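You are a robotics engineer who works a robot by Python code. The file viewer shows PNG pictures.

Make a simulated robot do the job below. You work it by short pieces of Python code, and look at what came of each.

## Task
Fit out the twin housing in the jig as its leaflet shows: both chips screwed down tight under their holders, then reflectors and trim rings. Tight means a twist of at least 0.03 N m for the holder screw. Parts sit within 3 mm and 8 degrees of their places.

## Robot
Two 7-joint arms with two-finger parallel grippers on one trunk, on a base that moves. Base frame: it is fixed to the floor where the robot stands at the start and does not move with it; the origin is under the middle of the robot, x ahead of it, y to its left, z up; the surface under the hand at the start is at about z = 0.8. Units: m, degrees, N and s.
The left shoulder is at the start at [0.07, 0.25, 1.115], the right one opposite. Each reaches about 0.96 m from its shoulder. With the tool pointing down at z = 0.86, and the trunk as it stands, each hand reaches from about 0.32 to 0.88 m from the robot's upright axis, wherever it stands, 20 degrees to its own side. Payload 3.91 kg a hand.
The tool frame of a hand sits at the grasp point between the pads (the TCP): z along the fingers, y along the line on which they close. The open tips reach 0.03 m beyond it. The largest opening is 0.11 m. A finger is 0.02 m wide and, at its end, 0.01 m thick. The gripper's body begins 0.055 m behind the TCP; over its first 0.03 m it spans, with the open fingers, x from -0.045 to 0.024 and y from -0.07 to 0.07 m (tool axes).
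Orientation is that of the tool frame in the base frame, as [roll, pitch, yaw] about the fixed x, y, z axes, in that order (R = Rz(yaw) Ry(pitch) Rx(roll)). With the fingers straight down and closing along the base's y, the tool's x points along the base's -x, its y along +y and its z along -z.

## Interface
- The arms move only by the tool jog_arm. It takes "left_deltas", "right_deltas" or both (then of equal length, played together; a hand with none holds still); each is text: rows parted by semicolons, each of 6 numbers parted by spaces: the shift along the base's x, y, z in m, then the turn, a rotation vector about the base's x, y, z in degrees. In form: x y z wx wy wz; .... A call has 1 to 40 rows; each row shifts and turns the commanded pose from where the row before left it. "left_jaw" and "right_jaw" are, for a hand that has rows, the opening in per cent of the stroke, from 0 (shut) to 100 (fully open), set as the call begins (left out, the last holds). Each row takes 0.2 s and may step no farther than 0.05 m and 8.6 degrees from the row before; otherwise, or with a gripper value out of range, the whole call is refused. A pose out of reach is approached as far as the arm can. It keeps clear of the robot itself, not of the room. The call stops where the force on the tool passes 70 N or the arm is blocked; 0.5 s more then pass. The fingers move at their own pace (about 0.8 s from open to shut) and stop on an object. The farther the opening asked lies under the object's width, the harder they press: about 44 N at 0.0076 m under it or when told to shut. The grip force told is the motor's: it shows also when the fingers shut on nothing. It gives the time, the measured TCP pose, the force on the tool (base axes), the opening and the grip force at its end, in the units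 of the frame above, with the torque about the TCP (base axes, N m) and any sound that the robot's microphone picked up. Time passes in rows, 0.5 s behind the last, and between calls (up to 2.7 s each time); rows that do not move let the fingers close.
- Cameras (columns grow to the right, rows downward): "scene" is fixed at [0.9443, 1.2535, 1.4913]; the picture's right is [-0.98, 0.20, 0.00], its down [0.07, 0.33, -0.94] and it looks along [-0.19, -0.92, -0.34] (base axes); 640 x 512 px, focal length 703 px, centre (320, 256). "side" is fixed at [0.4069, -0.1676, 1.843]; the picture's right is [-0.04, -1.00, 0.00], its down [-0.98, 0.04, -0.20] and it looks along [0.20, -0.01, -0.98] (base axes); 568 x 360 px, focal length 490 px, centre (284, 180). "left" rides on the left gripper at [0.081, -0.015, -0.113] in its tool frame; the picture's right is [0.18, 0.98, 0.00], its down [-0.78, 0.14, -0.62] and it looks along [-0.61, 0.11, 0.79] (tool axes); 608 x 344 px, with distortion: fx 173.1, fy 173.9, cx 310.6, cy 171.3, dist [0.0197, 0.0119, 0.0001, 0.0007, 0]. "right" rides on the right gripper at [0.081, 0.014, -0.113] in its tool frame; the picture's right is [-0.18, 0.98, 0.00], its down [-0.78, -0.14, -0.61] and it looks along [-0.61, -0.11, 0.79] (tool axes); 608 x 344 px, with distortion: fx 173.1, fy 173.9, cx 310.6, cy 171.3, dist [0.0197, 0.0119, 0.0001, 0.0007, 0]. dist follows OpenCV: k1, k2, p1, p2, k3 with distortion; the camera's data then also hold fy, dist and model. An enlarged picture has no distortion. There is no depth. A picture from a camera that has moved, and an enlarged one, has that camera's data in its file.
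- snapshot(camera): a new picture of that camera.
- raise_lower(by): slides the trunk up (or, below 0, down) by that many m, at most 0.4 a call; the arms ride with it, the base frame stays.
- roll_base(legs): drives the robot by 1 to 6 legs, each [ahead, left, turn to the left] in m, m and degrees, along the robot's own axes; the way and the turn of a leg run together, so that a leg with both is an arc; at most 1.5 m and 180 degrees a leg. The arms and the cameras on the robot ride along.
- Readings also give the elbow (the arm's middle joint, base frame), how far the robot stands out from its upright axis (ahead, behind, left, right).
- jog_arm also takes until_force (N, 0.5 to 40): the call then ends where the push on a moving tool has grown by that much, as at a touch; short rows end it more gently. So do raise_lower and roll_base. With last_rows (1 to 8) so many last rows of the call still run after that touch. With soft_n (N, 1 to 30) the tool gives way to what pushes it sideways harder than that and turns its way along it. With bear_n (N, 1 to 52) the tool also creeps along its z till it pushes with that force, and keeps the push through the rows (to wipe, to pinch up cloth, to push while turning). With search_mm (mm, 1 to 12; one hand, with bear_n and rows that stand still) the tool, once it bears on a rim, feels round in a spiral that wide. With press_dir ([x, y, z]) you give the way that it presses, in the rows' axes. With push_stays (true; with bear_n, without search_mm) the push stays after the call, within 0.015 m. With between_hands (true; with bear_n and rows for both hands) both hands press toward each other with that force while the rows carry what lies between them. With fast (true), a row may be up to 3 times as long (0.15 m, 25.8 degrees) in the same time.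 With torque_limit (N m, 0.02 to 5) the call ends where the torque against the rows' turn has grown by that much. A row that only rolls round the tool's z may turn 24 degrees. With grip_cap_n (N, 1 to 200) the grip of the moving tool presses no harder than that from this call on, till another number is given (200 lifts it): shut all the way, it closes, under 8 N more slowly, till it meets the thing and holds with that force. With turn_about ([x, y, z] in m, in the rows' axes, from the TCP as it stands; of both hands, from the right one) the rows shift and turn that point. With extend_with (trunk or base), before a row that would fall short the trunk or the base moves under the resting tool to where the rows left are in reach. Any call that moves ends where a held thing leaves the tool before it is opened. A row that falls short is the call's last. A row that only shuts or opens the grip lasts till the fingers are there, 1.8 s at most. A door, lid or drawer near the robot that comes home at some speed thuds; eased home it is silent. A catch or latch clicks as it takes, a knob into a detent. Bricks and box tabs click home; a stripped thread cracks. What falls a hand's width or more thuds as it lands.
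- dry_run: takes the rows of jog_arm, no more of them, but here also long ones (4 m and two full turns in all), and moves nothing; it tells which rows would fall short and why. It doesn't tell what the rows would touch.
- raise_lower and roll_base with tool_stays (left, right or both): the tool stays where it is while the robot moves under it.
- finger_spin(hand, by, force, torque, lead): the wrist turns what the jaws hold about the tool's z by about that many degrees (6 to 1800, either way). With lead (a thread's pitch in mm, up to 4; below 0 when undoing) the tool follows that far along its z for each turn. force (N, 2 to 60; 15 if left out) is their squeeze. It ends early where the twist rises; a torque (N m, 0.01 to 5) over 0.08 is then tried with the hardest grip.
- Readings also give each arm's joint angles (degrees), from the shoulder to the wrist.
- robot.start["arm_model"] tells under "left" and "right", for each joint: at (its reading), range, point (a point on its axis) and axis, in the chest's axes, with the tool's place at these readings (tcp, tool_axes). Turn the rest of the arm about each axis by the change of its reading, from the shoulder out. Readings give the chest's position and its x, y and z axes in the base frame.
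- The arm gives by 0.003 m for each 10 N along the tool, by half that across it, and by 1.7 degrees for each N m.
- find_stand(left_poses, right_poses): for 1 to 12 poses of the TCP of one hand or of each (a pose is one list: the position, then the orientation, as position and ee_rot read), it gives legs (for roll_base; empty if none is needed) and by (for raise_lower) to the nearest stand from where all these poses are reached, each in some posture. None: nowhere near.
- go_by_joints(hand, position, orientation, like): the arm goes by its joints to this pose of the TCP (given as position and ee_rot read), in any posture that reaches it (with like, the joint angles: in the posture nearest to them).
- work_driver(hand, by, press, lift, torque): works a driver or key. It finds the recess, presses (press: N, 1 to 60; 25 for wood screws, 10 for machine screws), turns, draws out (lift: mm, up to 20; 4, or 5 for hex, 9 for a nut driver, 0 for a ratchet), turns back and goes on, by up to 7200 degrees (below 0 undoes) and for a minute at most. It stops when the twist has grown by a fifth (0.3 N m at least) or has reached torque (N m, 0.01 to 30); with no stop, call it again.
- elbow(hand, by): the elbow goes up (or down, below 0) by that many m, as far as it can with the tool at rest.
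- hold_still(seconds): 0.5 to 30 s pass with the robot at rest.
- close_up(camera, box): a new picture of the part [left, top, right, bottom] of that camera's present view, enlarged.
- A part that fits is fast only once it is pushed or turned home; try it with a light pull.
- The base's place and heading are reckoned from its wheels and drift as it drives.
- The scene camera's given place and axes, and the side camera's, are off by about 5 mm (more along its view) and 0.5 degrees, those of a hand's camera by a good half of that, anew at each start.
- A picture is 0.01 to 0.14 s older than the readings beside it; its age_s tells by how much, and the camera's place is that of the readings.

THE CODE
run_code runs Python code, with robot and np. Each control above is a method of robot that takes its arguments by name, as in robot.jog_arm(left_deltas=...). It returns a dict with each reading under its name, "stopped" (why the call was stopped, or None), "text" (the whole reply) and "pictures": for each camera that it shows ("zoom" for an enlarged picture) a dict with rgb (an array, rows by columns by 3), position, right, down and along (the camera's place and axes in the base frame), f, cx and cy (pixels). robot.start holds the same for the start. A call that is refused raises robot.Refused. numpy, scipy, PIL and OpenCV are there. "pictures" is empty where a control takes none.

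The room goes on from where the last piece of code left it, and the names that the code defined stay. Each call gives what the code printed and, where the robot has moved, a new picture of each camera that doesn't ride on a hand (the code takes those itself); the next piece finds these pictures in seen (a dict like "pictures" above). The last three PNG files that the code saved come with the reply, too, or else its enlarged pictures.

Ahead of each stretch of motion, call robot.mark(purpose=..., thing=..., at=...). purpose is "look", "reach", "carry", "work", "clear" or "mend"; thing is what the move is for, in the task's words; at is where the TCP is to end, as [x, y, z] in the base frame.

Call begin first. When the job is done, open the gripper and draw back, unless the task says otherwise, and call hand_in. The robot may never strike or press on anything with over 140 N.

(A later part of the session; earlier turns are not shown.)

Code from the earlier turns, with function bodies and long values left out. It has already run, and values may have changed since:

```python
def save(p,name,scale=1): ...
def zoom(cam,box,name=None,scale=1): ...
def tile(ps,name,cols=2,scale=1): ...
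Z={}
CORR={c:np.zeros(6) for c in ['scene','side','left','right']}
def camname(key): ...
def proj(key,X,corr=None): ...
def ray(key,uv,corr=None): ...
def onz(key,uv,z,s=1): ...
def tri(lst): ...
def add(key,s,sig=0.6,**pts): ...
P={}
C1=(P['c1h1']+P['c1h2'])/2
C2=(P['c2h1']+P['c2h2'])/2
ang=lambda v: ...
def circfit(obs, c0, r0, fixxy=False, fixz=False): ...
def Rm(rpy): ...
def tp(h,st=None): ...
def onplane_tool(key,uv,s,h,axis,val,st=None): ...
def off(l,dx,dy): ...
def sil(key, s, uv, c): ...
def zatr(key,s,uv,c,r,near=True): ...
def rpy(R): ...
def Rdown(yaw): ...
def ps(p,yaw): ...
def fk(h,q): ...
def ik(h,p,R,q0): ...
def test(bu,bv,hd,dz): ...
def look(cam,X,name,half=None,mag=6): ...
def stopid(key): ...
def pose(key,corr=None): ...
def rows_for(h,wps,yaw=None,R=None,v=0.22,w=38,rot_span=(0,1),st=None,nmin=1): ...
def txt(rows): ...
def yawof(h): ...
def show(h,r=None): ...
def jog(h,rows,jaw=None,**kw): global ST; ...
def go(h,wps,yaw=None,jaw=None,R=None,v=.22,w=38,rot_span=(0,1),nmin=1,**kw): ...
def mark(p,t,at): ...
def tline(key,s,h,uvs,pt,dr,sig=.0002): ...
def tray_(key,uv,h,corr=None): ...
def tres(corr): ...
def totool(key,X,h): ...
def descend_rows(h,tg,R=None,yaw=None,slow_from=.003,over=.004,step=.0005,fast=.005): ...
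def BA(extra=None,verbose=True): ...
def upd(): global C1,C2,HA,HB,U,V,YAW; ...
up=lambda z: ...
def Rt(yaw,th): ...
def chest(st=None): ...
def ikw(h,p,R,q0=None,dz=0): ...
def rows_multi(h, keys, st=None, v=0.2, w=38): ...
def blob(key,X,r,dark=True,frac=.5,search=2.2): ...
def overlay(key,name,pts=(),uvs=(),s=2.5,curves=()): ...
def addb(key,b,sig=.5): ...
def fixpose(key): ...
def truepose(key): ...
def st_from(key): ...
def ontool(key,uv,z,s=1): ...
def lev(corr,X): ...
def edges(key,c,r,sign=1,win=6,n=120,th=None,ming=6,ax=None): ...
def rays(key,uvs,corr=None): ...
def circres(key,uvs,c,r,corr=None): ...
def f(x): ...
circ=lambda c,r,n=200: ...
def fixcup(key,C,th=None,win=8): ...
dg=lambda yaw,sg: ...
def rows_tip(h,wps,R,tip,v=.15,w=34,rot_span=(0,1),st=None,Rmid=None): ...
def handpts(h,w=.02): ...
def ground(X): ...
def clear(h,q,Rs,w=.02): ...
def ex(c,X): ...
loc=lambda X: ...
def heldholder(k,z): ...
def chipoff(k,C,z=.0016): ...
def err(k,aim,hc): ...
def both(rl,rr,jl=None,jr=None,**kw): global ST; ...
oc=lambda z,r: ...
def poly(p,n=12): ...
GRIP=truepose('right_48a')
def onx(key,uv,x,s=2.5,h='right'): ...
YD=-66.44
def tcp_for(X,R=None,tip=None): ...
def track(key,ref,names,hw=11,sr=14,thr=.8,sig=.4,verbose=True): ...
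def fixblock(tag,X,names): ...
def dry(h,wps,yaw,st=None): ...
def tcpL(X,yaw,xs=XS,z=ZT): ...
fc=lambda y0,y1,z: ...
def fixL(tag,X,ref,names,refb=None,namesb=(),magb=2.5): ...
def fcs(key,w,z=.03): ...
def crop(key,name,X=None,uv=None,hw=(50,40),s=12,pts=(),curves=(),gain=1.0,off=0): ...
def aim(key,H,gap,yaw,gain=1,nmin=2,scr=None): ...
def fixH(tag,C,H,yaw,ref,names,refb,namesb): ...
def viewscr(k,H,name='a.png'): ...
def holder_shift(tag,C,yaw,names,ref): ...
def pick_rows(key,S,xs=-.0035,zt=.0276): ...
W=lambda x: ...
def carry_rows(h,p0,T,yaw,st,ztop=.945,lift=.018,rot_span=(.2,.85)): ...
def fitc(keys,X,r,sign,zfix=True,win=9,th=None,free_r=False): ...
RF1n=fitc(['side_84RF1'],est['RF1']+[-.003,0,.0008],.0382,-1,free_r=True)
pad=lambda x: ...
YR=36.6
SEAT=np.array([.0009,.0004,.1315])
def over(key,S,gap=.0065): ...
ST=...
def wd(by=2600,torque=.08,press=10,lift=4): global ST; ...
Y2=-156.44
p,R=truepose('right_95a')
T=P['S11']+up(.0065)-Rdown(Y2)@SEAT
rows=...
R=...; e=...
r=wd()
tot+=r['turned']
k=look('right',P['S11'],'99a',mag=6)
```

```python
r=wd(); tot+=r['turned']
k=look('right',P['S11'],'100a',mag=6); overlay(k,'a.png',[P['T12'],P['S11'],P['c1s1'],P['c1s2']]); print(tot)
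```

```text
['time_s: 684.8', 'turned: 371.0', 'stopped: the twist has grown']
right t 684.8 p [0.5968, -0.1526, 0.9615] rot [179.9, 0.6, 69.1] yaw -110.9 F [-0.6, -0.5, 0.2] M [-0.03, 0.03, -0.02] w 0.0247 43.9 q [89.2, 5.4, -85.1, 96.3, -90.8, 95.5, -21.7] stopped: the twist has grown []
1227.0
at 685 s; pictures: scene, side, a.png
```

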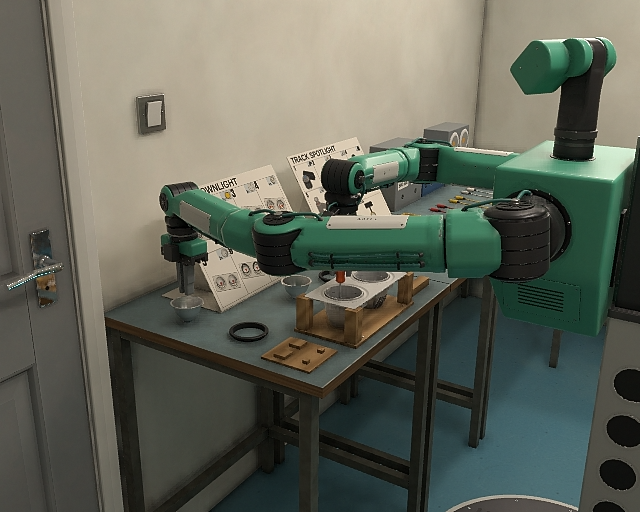

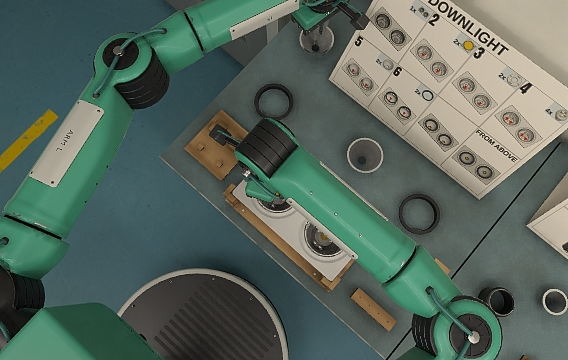

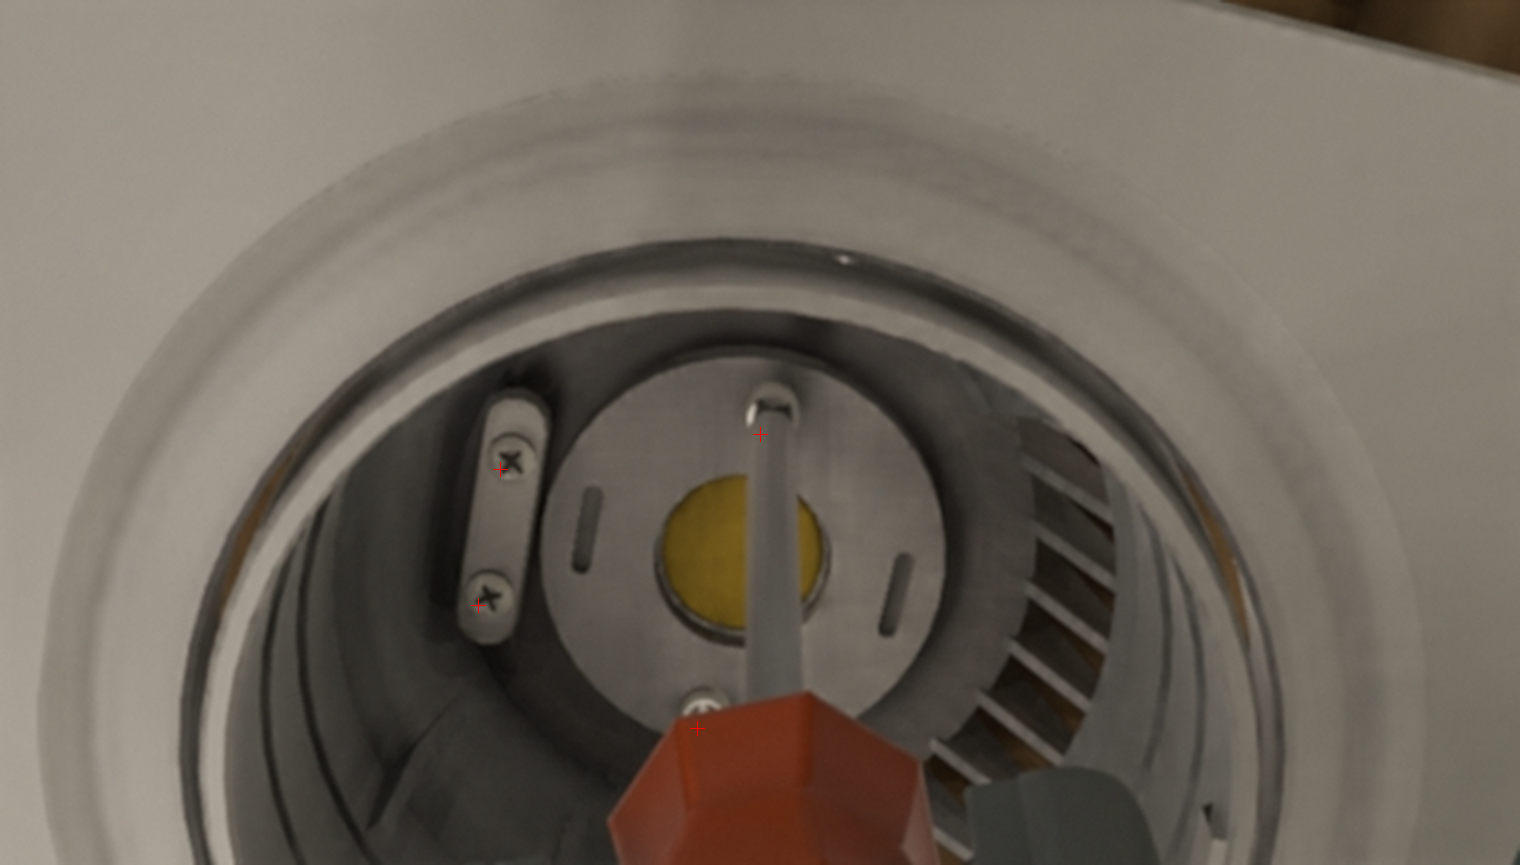

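```python
mark('work','holder screw',tp('right')[0])
rows=np.array([[0]*6]*5+[[0,0,0,0,0,-1.5]]*16,float)
r=jog('right',rows,bear_n=10,torque_limit=.07); print(r['text'][-300:])
```

```text
right t 687.0 p [0.5973, -0.1511, 0.9613] rot [-179.8, 1.1, 66.3] yaw -113.7 F [-0.4, -0.9, 0.0] M [-0.01, 0.05, 0.04] w 0.0247 43.7 q [89.2, 5.2, -85.2, 96.0, -90.7, 95.7, -19.0] stopped: stopped in row 8 (right hand): the torque grew by the amount asked; the commanded pose is now the measured one []
695, 0.1126, -43.4]
stands out: [0.866, 0.29, 0.445, 0.323]
chest position: [0.1764, 0.1121, 1.1275]
chest axes: [[0.7257, -0.688, -0.005], [0.688, 0.7257, -0.0009], [0.0043, -0.0028, 1.0]]
stopped in row 8 (right hand): the torque grew by the amount asked; the commanded pose is now the measured one
at 687 s; pictures: scene, side
```

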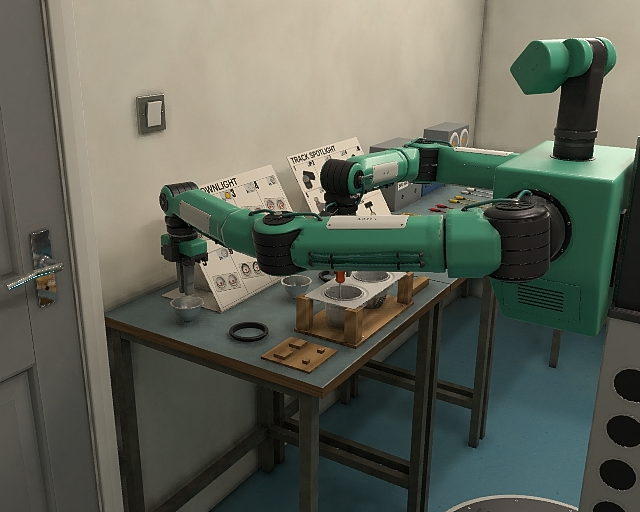

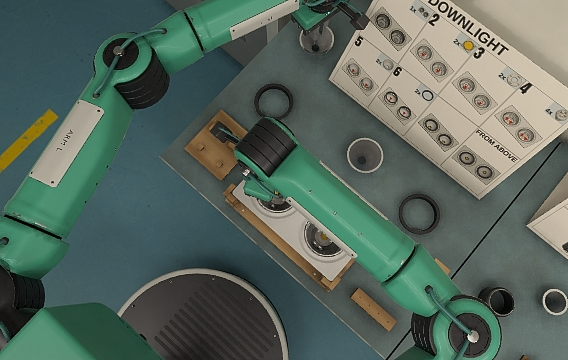

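```python
k=look('left',RF1n,'101a',mag=2.5); CORR.setdefault(stopid(k),np.zeros(6))
X=fitc([k],RF1n,.038,-1,win=12,th=YR+np.arange(70,291,3),free_r=True)
overlay(k,'a.png',[X],curves=[circ(X,.038),circ(RF1n,.0341,60)])
print(totool(k,X,'left')*1000)
k=look('scene',RF1n+up(.02),'101',mag=6); Z[k]['st']={a:ST[a] for a in ST if a.startswith('left')}
overlay(k,'b.png',[RF1n],curves=[circ(RF1n,.038,80)]+fcs('left_101a',.0048,.0302),s=2)
```

```text
[ 929.5 -257.6  845.4] 37.98 [55] 0.23
[ 0.7059 -0.7525 53.4736]
at 687 s; pictures: a.png, b.png
```

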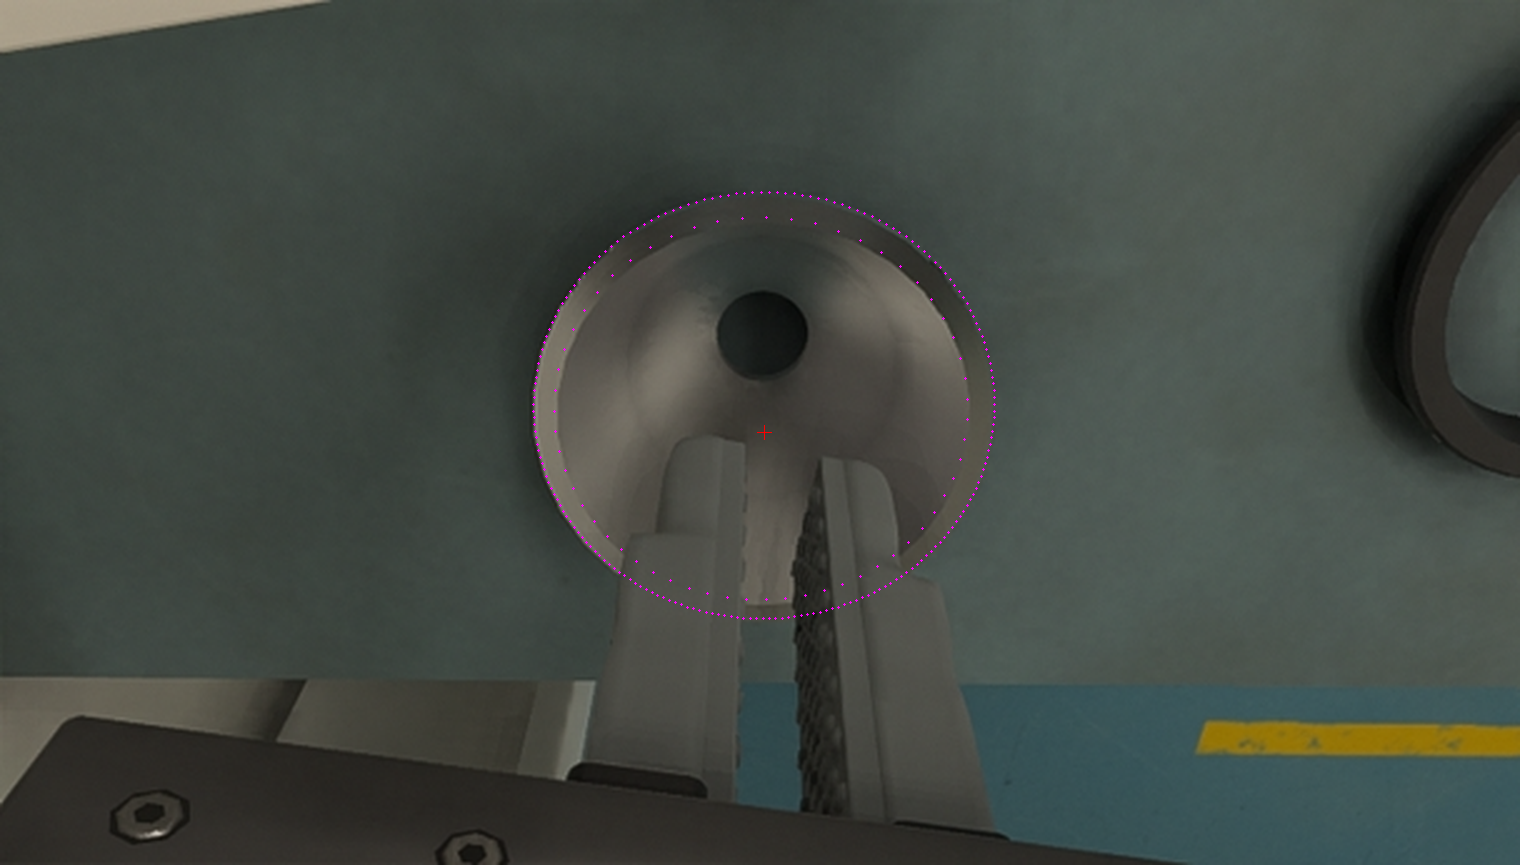

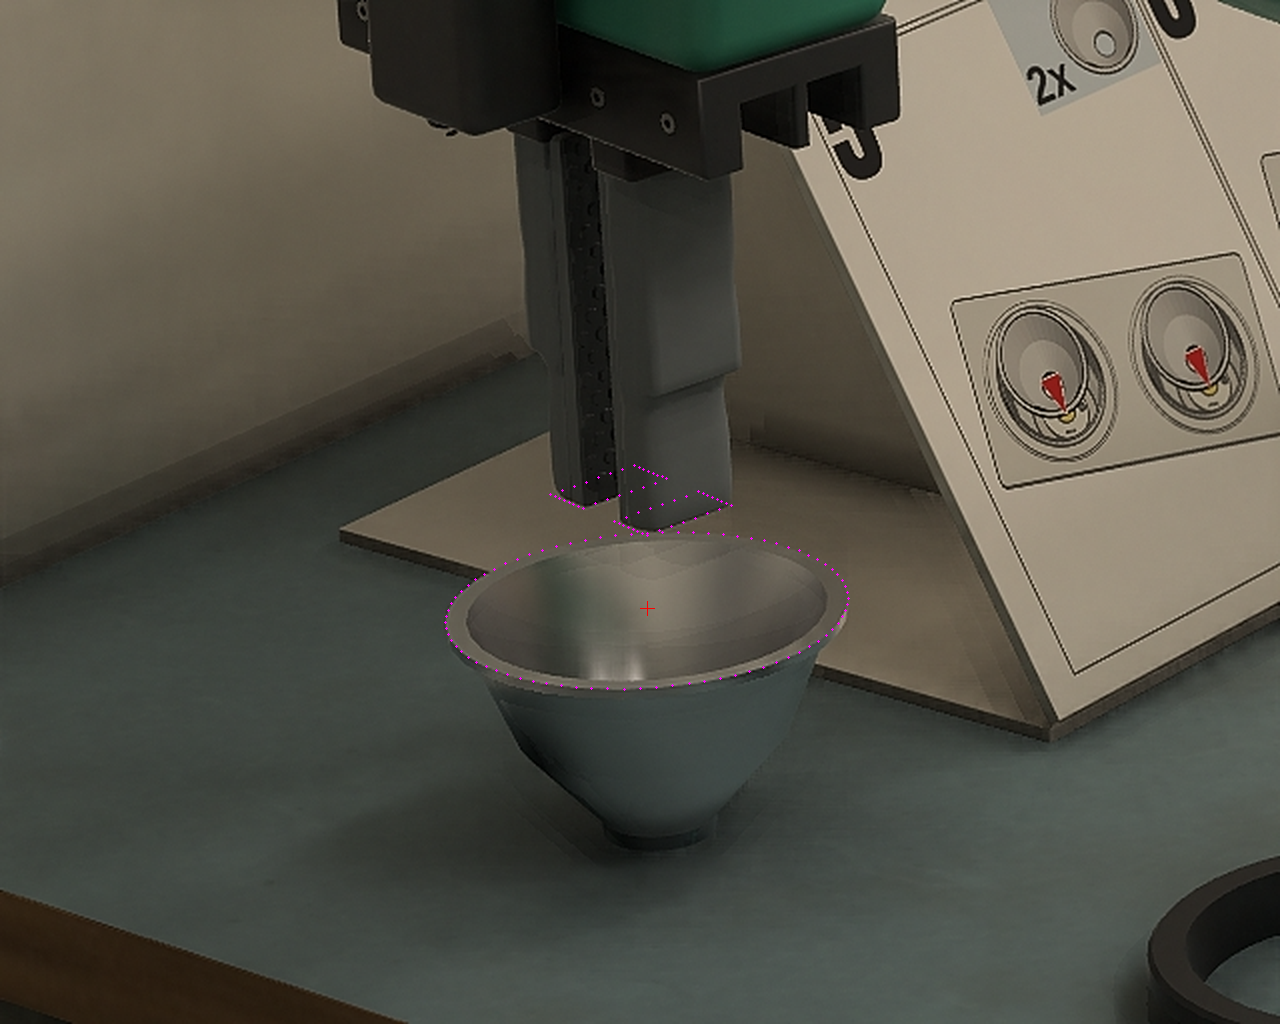

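```python
pr,Rr=tp('right'); DH=P['dh'].copy(); DH[2]=.8862
TIPX=np.array([.0009,.0004,.1345])
T=DH+up(.005)-Rdown(YD)@TIPX; d=(T-pr)*[1,1,0]
rr=np.r_[[[0,0,.003,0,0,0],[0,0,.007,0,0,0]],rows_for('right',[np.r_[pr[:2],1.0],np.r_[(pr+d*.04)[:2],1.035],np.r_[(pr+d*.2)[:2],1.05],np.r_[(pr+d*.7)[:2],1.05],np.r_[(pr+d*.97)[:2],1.04],T],yaw=YD,rot_span=(.15,.9),st={'right_position':pr+up(.01),'right_ee_rot':ST['right_ee_rot']})]
print((pr+np.cumsum(rr[:,:3],0)).round(3))
pl,Rl=truepose('left_101a'); RF1c=X.copy(); TLg=RF1c-Rdown(YR)@np.array([0,.0003,.0256])
rl=np.r_[np.zeros((len(rr)-8,6)),rows_for('left',[TLg],yaw=YR,st=st_from('left_101a'),nmin=7)]
mark('carry','screwdriver',GRIP[0])
print(robot.dry_run(left_deltas=txt(np.r_[rl,np.zeros((len(rr)-len(rl),6))]),right_deltas=txt(rr))['text'][:200])
r=both(rl,rr,jl=.087)
k=look('right',DH,'102a',mag=6); track(k,'right_49a',['db1','db2','db3','db6','db5'],sr=16); fixpose(k); print((totool(k,DH,'right')-TIPX)*1000); overlay(k,'a.png',[DH,P['db1'],P['db2'],P['db3']])
k=look('left',RF1n,'102a',mag=2.5); CORR.setdefault(stopid(k),np.zeros(6))
X=fitc([k],RF1c,.038,-1,win=10,th=YR+np.r_[np.arange(130,231,3),np.arange(-50,51,3)],free_r=True); print(totool(k,X,'left')*1000)
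overlay(k,'b.png',[X],curves=[circ(X,.038)])
k=look('scene',RF1n+up(.02),'102',mag=6); overlay(k,'c.png',[RF1n],curves=[circ(RF1n,.038,80)]+fcs('left_102a',.0435,.0302),s=2)
```

```text
[[ 0.597 -0.151  0.964]
 [ 0.597 -0.151  0.971]
 [ 0.597 -0.151  0.989]
 [ 0.596 -0.153  1.014]
 [ 0.588 -0.167  1.038]
 [ 0.57  -0.198  1.048]
 [ 0.55  -0.232  1.05 ]
 [ 0.53  -0.268  1.05 ]
 [ 0.508 -0.305  1.05 ]
 [ 0.488 -0.341  1.05 ]
 [ 0.468 -0.375  1.05 ]
 [ 0.449 -0.408  1.048]
 [ 0.433 -0.436  1.045]
 [ 0.422 -0.453  1.04 ]
 [ 0.417 -0.462  1.026]]
every row is in reach
left t 691.0 p [0.9289, -0.2597, 0.8705] rot [-179.9, 0.1, -143.5] yaw 36.5 F [-0.5, 0.1, -0.3] M [0.03, -0.01, 0.0] w 0.0863 0.1 q [81.4, 19.5, -79.8, 41.2, -100.9, 88.4, -78.9] stopped: None [('heard', 'thud')]
right t 691.0 p [0.416, -0.4611, 1.0263] rot [179.8, -0.4, 113.6] yaw -66.4 F [0.8, -0.3, -0.5] M [0.04, -0.02, 0.02] w 0.0245 43.8 q [90.7, 48.6, -77.8, 103.9, -86.3, 102.0, -101.3] stopped: None [('heard', 'thud')]
right_102a {'db1': (0.99, [3.9, 1.4]), 'db2': (1.0, [4.7, 2.3])}
fix [-0.82 -0.13 -0.54] [ 0.02 -0.05 -0.02] max res 0.6
[-1.7047  1.027   5.0374]
[ 930.8 -257.2  845.4] 36.1 [68] 0.45
[-3.2449  0.0097 25.7168]
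at 691 s; pictures: scene, side, a.png, b.png, c.png
```

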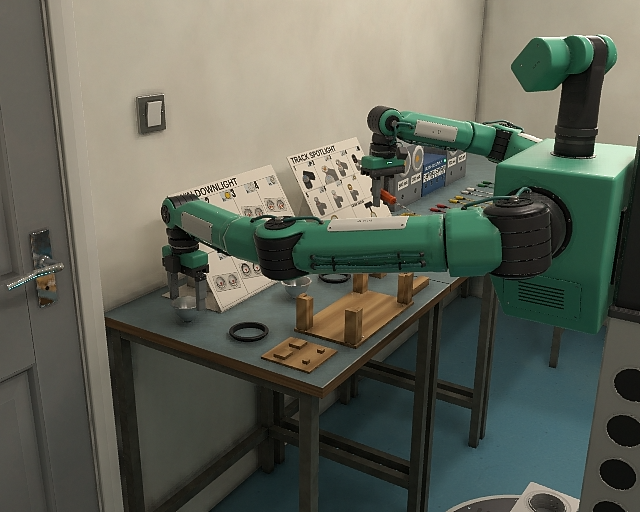

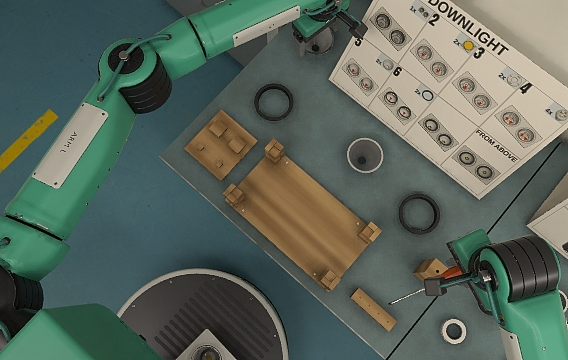

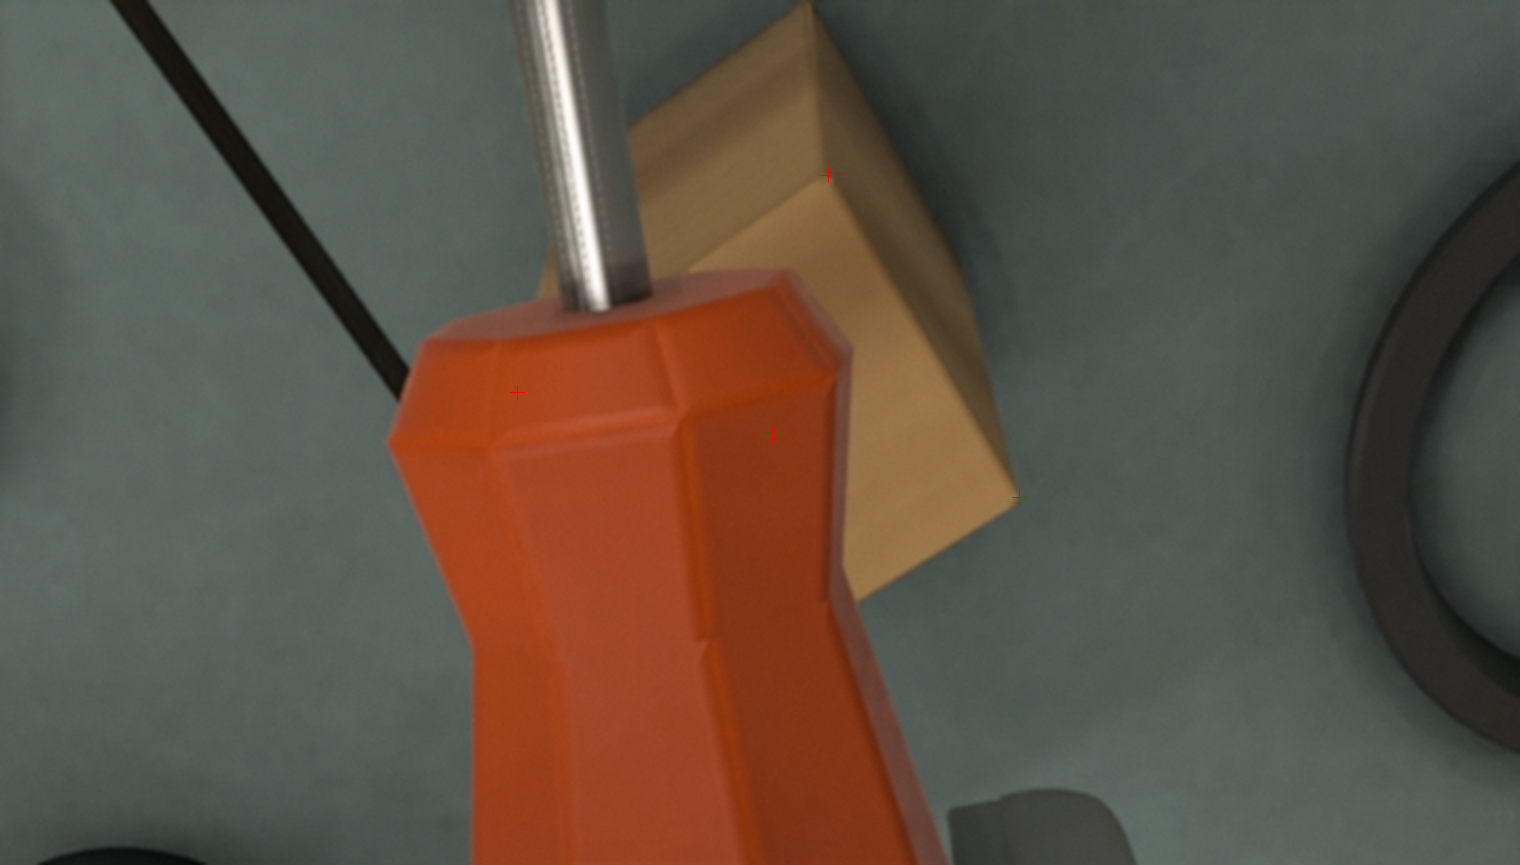

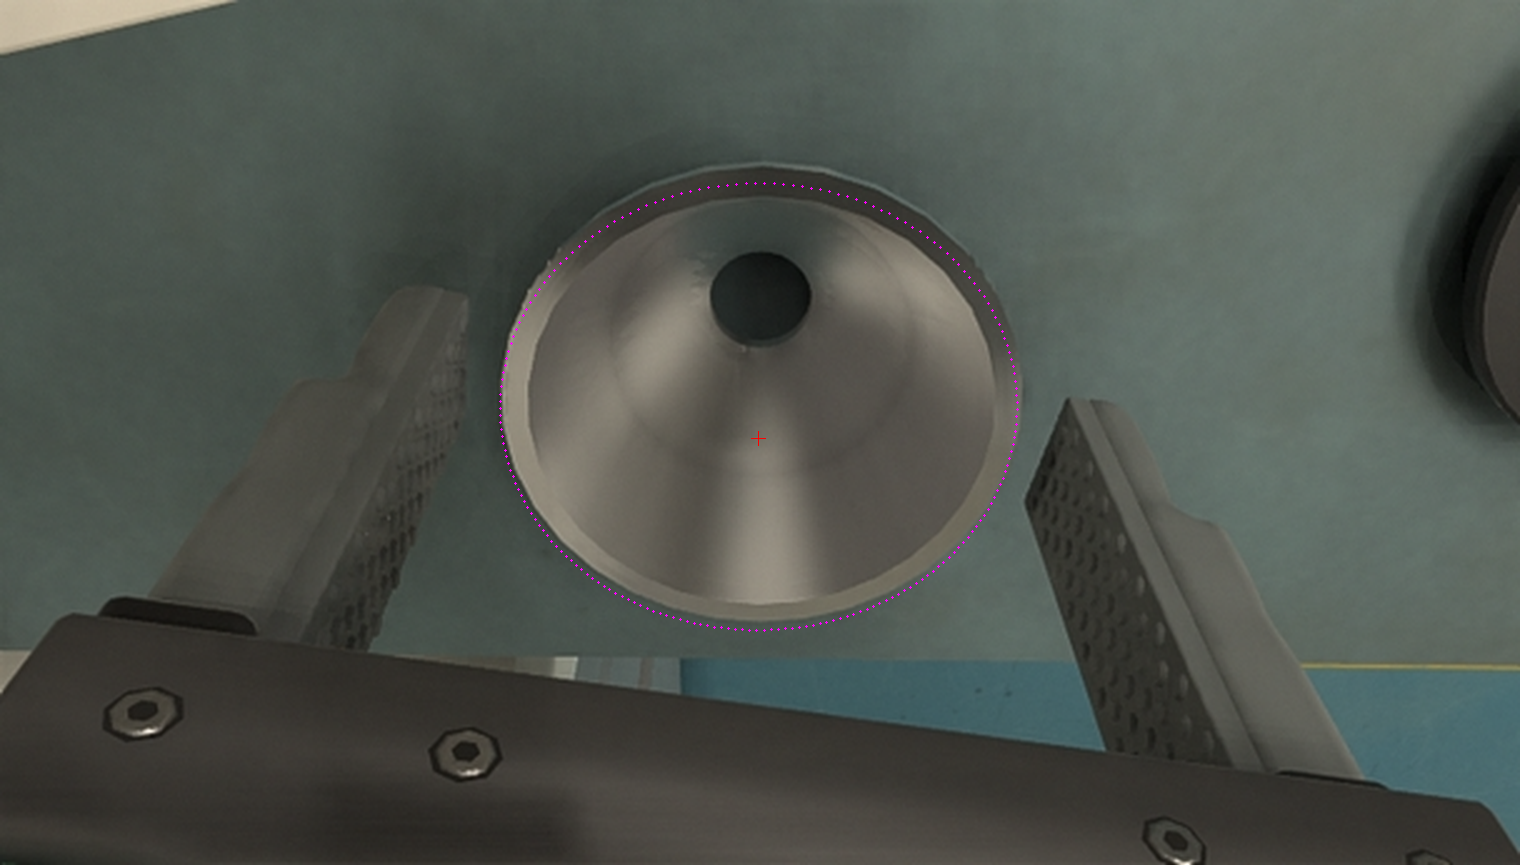

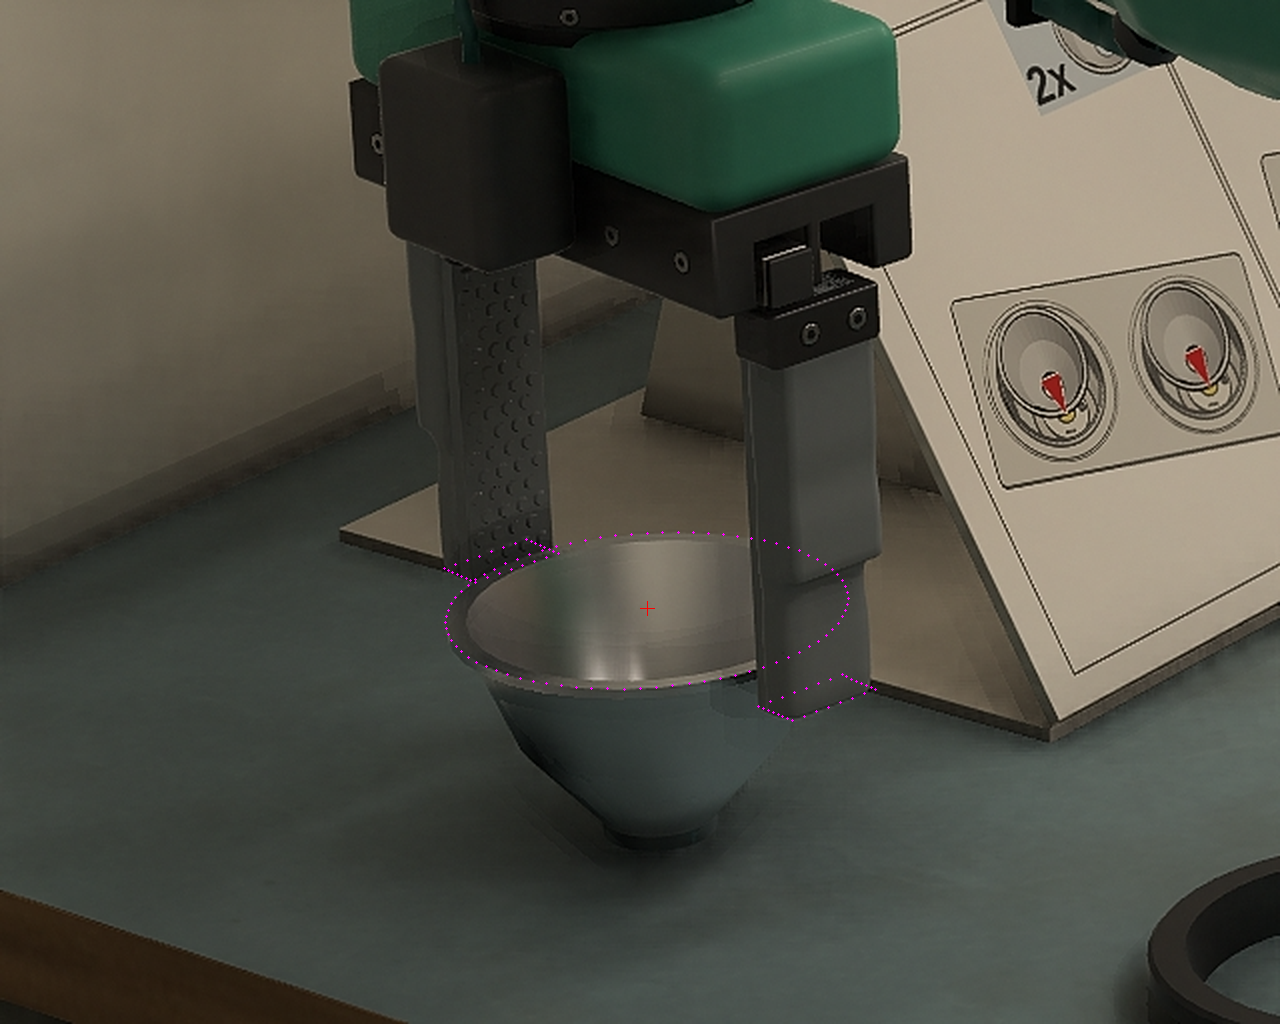

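```python
Z['side_103a']=zoom('side',[130,265,280,360]); save(Z['side_103a'],'a.png',2.4)
Z['scene_103a']=zoom('scene',[480,420,595,512]); save(Z['scene_103a'],'b.png',2)
Z['right_103f']=robot.snapshot(camera='right')['pictures']['right']; Z['left_103f']=robot.snapshot(camera='left')['pictures']['left']
tile([Z['right_103f'],Z['left_103f']],'c.png',cols=1,scale=2)
print(ST['text'])
```

```text
time_s: 691.0
left_position: [0.9289, -0.2597, 0.8705]
left_ee_rot: [-179.9, 0.1, -143.5]
left_force: [-0.5, 0.1, -0.3]
left_moment: [0.03, -0.01, 0.0]
left_grip_width: 0.0863
left_grasp_force: 0.1
left_joint angles: [81.4, 19.5, -79.8, 41.2, -100.9, 88.4, -78.9]
left_elbow: [0.7487, 0.0683, 1.0786]
right_position: [0.416, -0.4611, 1.0263]
right_ee_rot: [179.8, -0.4, 113.6]
right_force: [0.8, -0.3, -0.5]
right_moment: [0.04, -0.02, 0.02]
right_grip_width: 0.0245
right_grasp_force: 43.8
right_joint angles: [90.7, 48.6, -77.8, 103.9, -86.3, 102.0, -101.3]
right_elbow: [0.0548, -0.5141, 1.1402]
left joints allow a turn about the tool's z of: [90.0, -250.0]
right joints allow a turn about the tool's z of: [270.0, -70.0]
trunk travel left (down, up): [-0.563, 0.377]
robot x, y, heading: [0.1695, 0.1126, -43.4]
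stands out: [0.866, 0.29, 0.439, 0.616]
chest position: [0.1746, 0.1109, 1.1317]
chest axes: [[0.7257, -0.688, -0.0048], [0.688, 0.7257, 0.0004], [0.0032, -0.0035, 1.0]]
heard: thud
at 691 s; pictures: a.png, b.png, c.png
```

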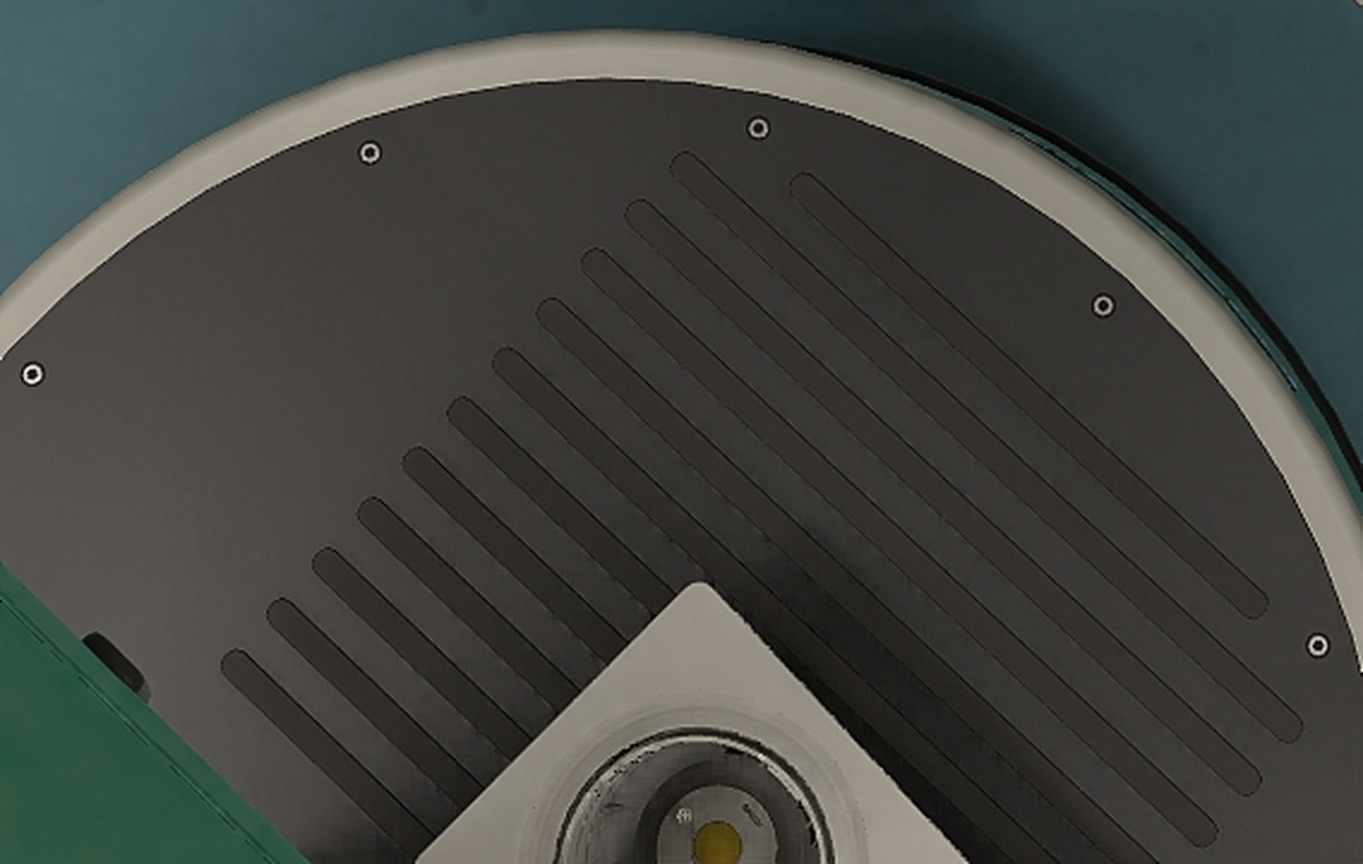

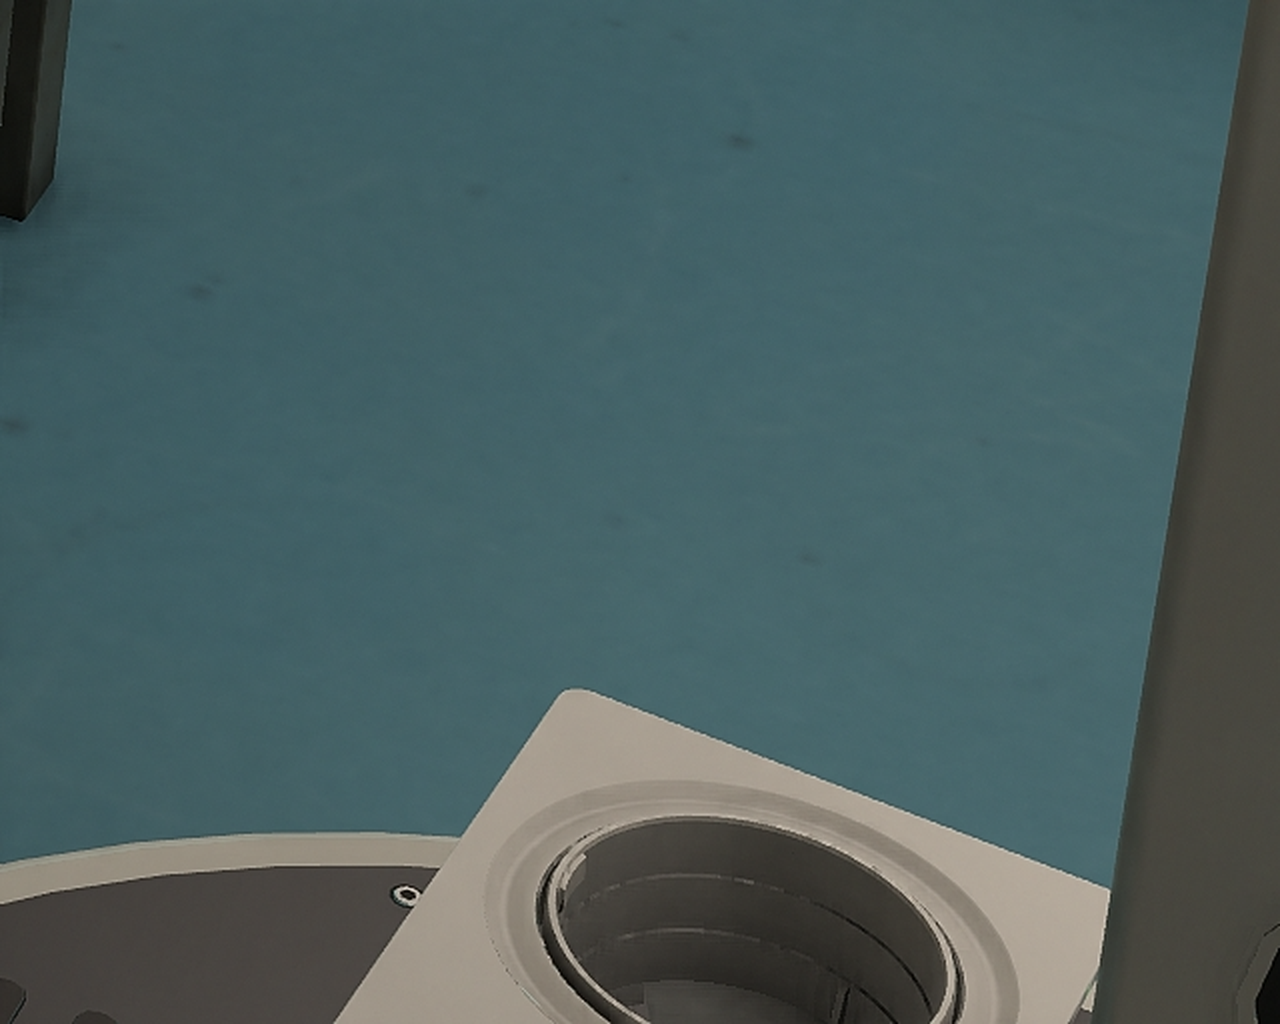

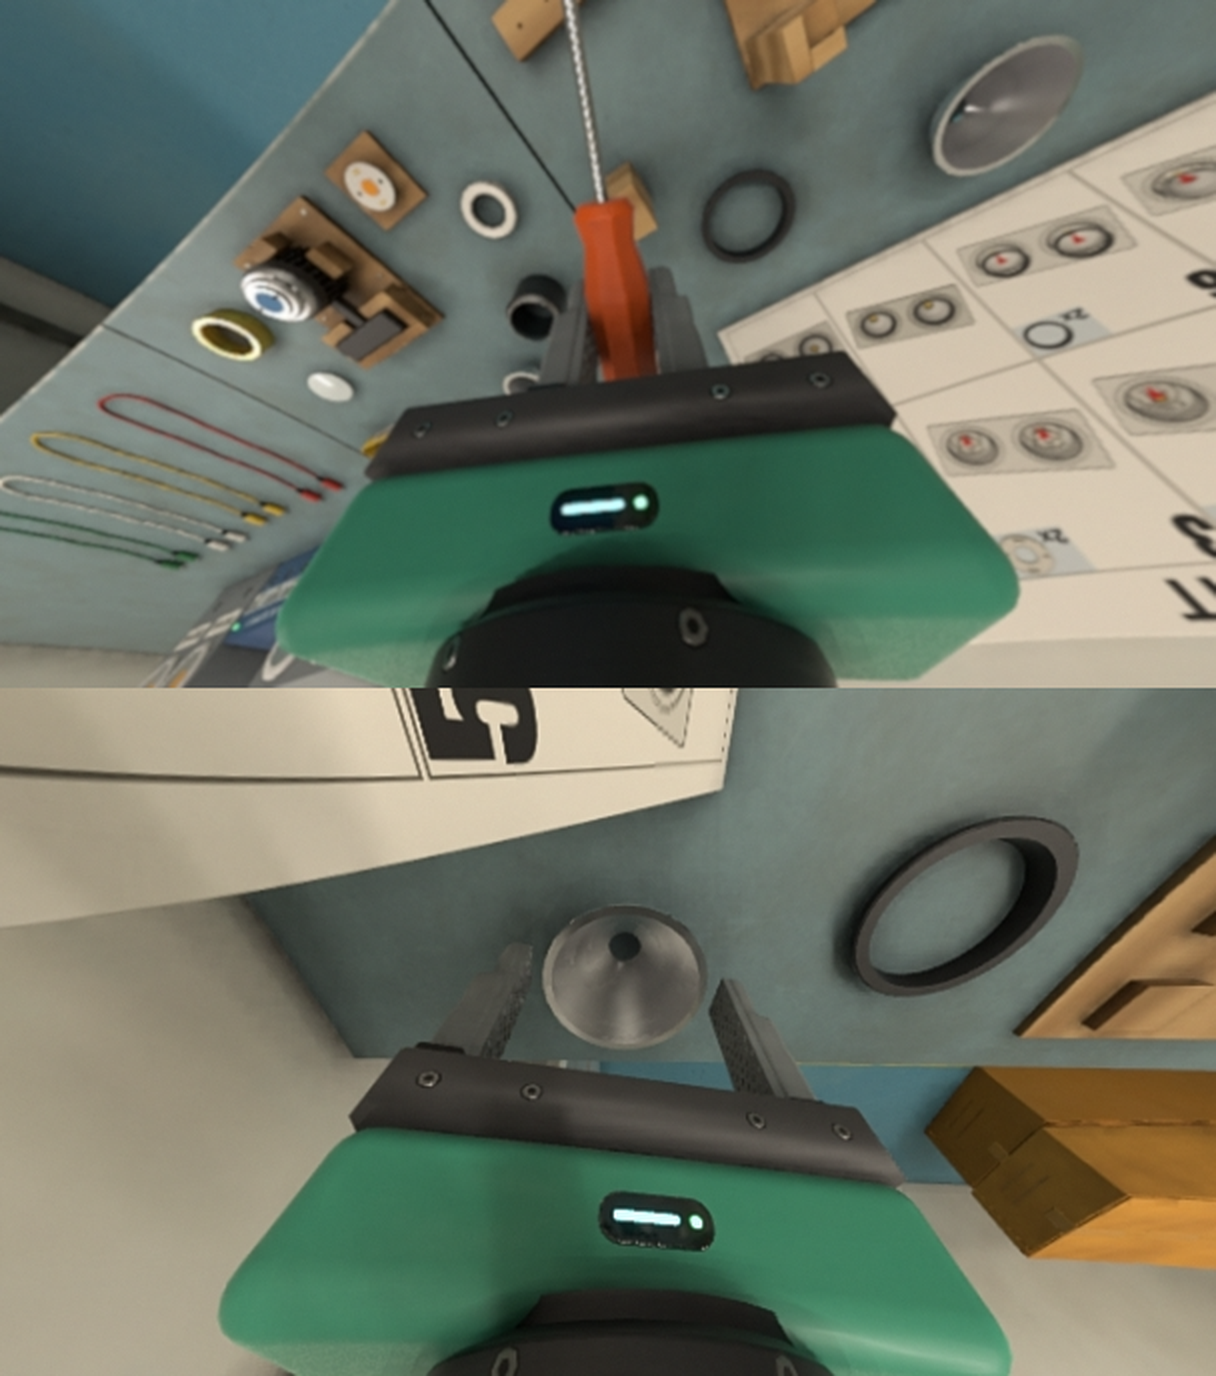

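```python
HC=(C1+C2)/2
k=look('side',HC+up(.03),'103j',mag=2.4); save(Z[k],'a.png',2.6)
k=look('scene',HC+up(.02),'103j',mag=4); save(Z[k],'b.png',2.2)
tile([Z['scene_h'],Z['scene_g'],Z['side_c1'],Z['side_c2']],'c.png',scale=1.2)
```

```text
at 691 s; pictures: a.png, b.png, c.png
```

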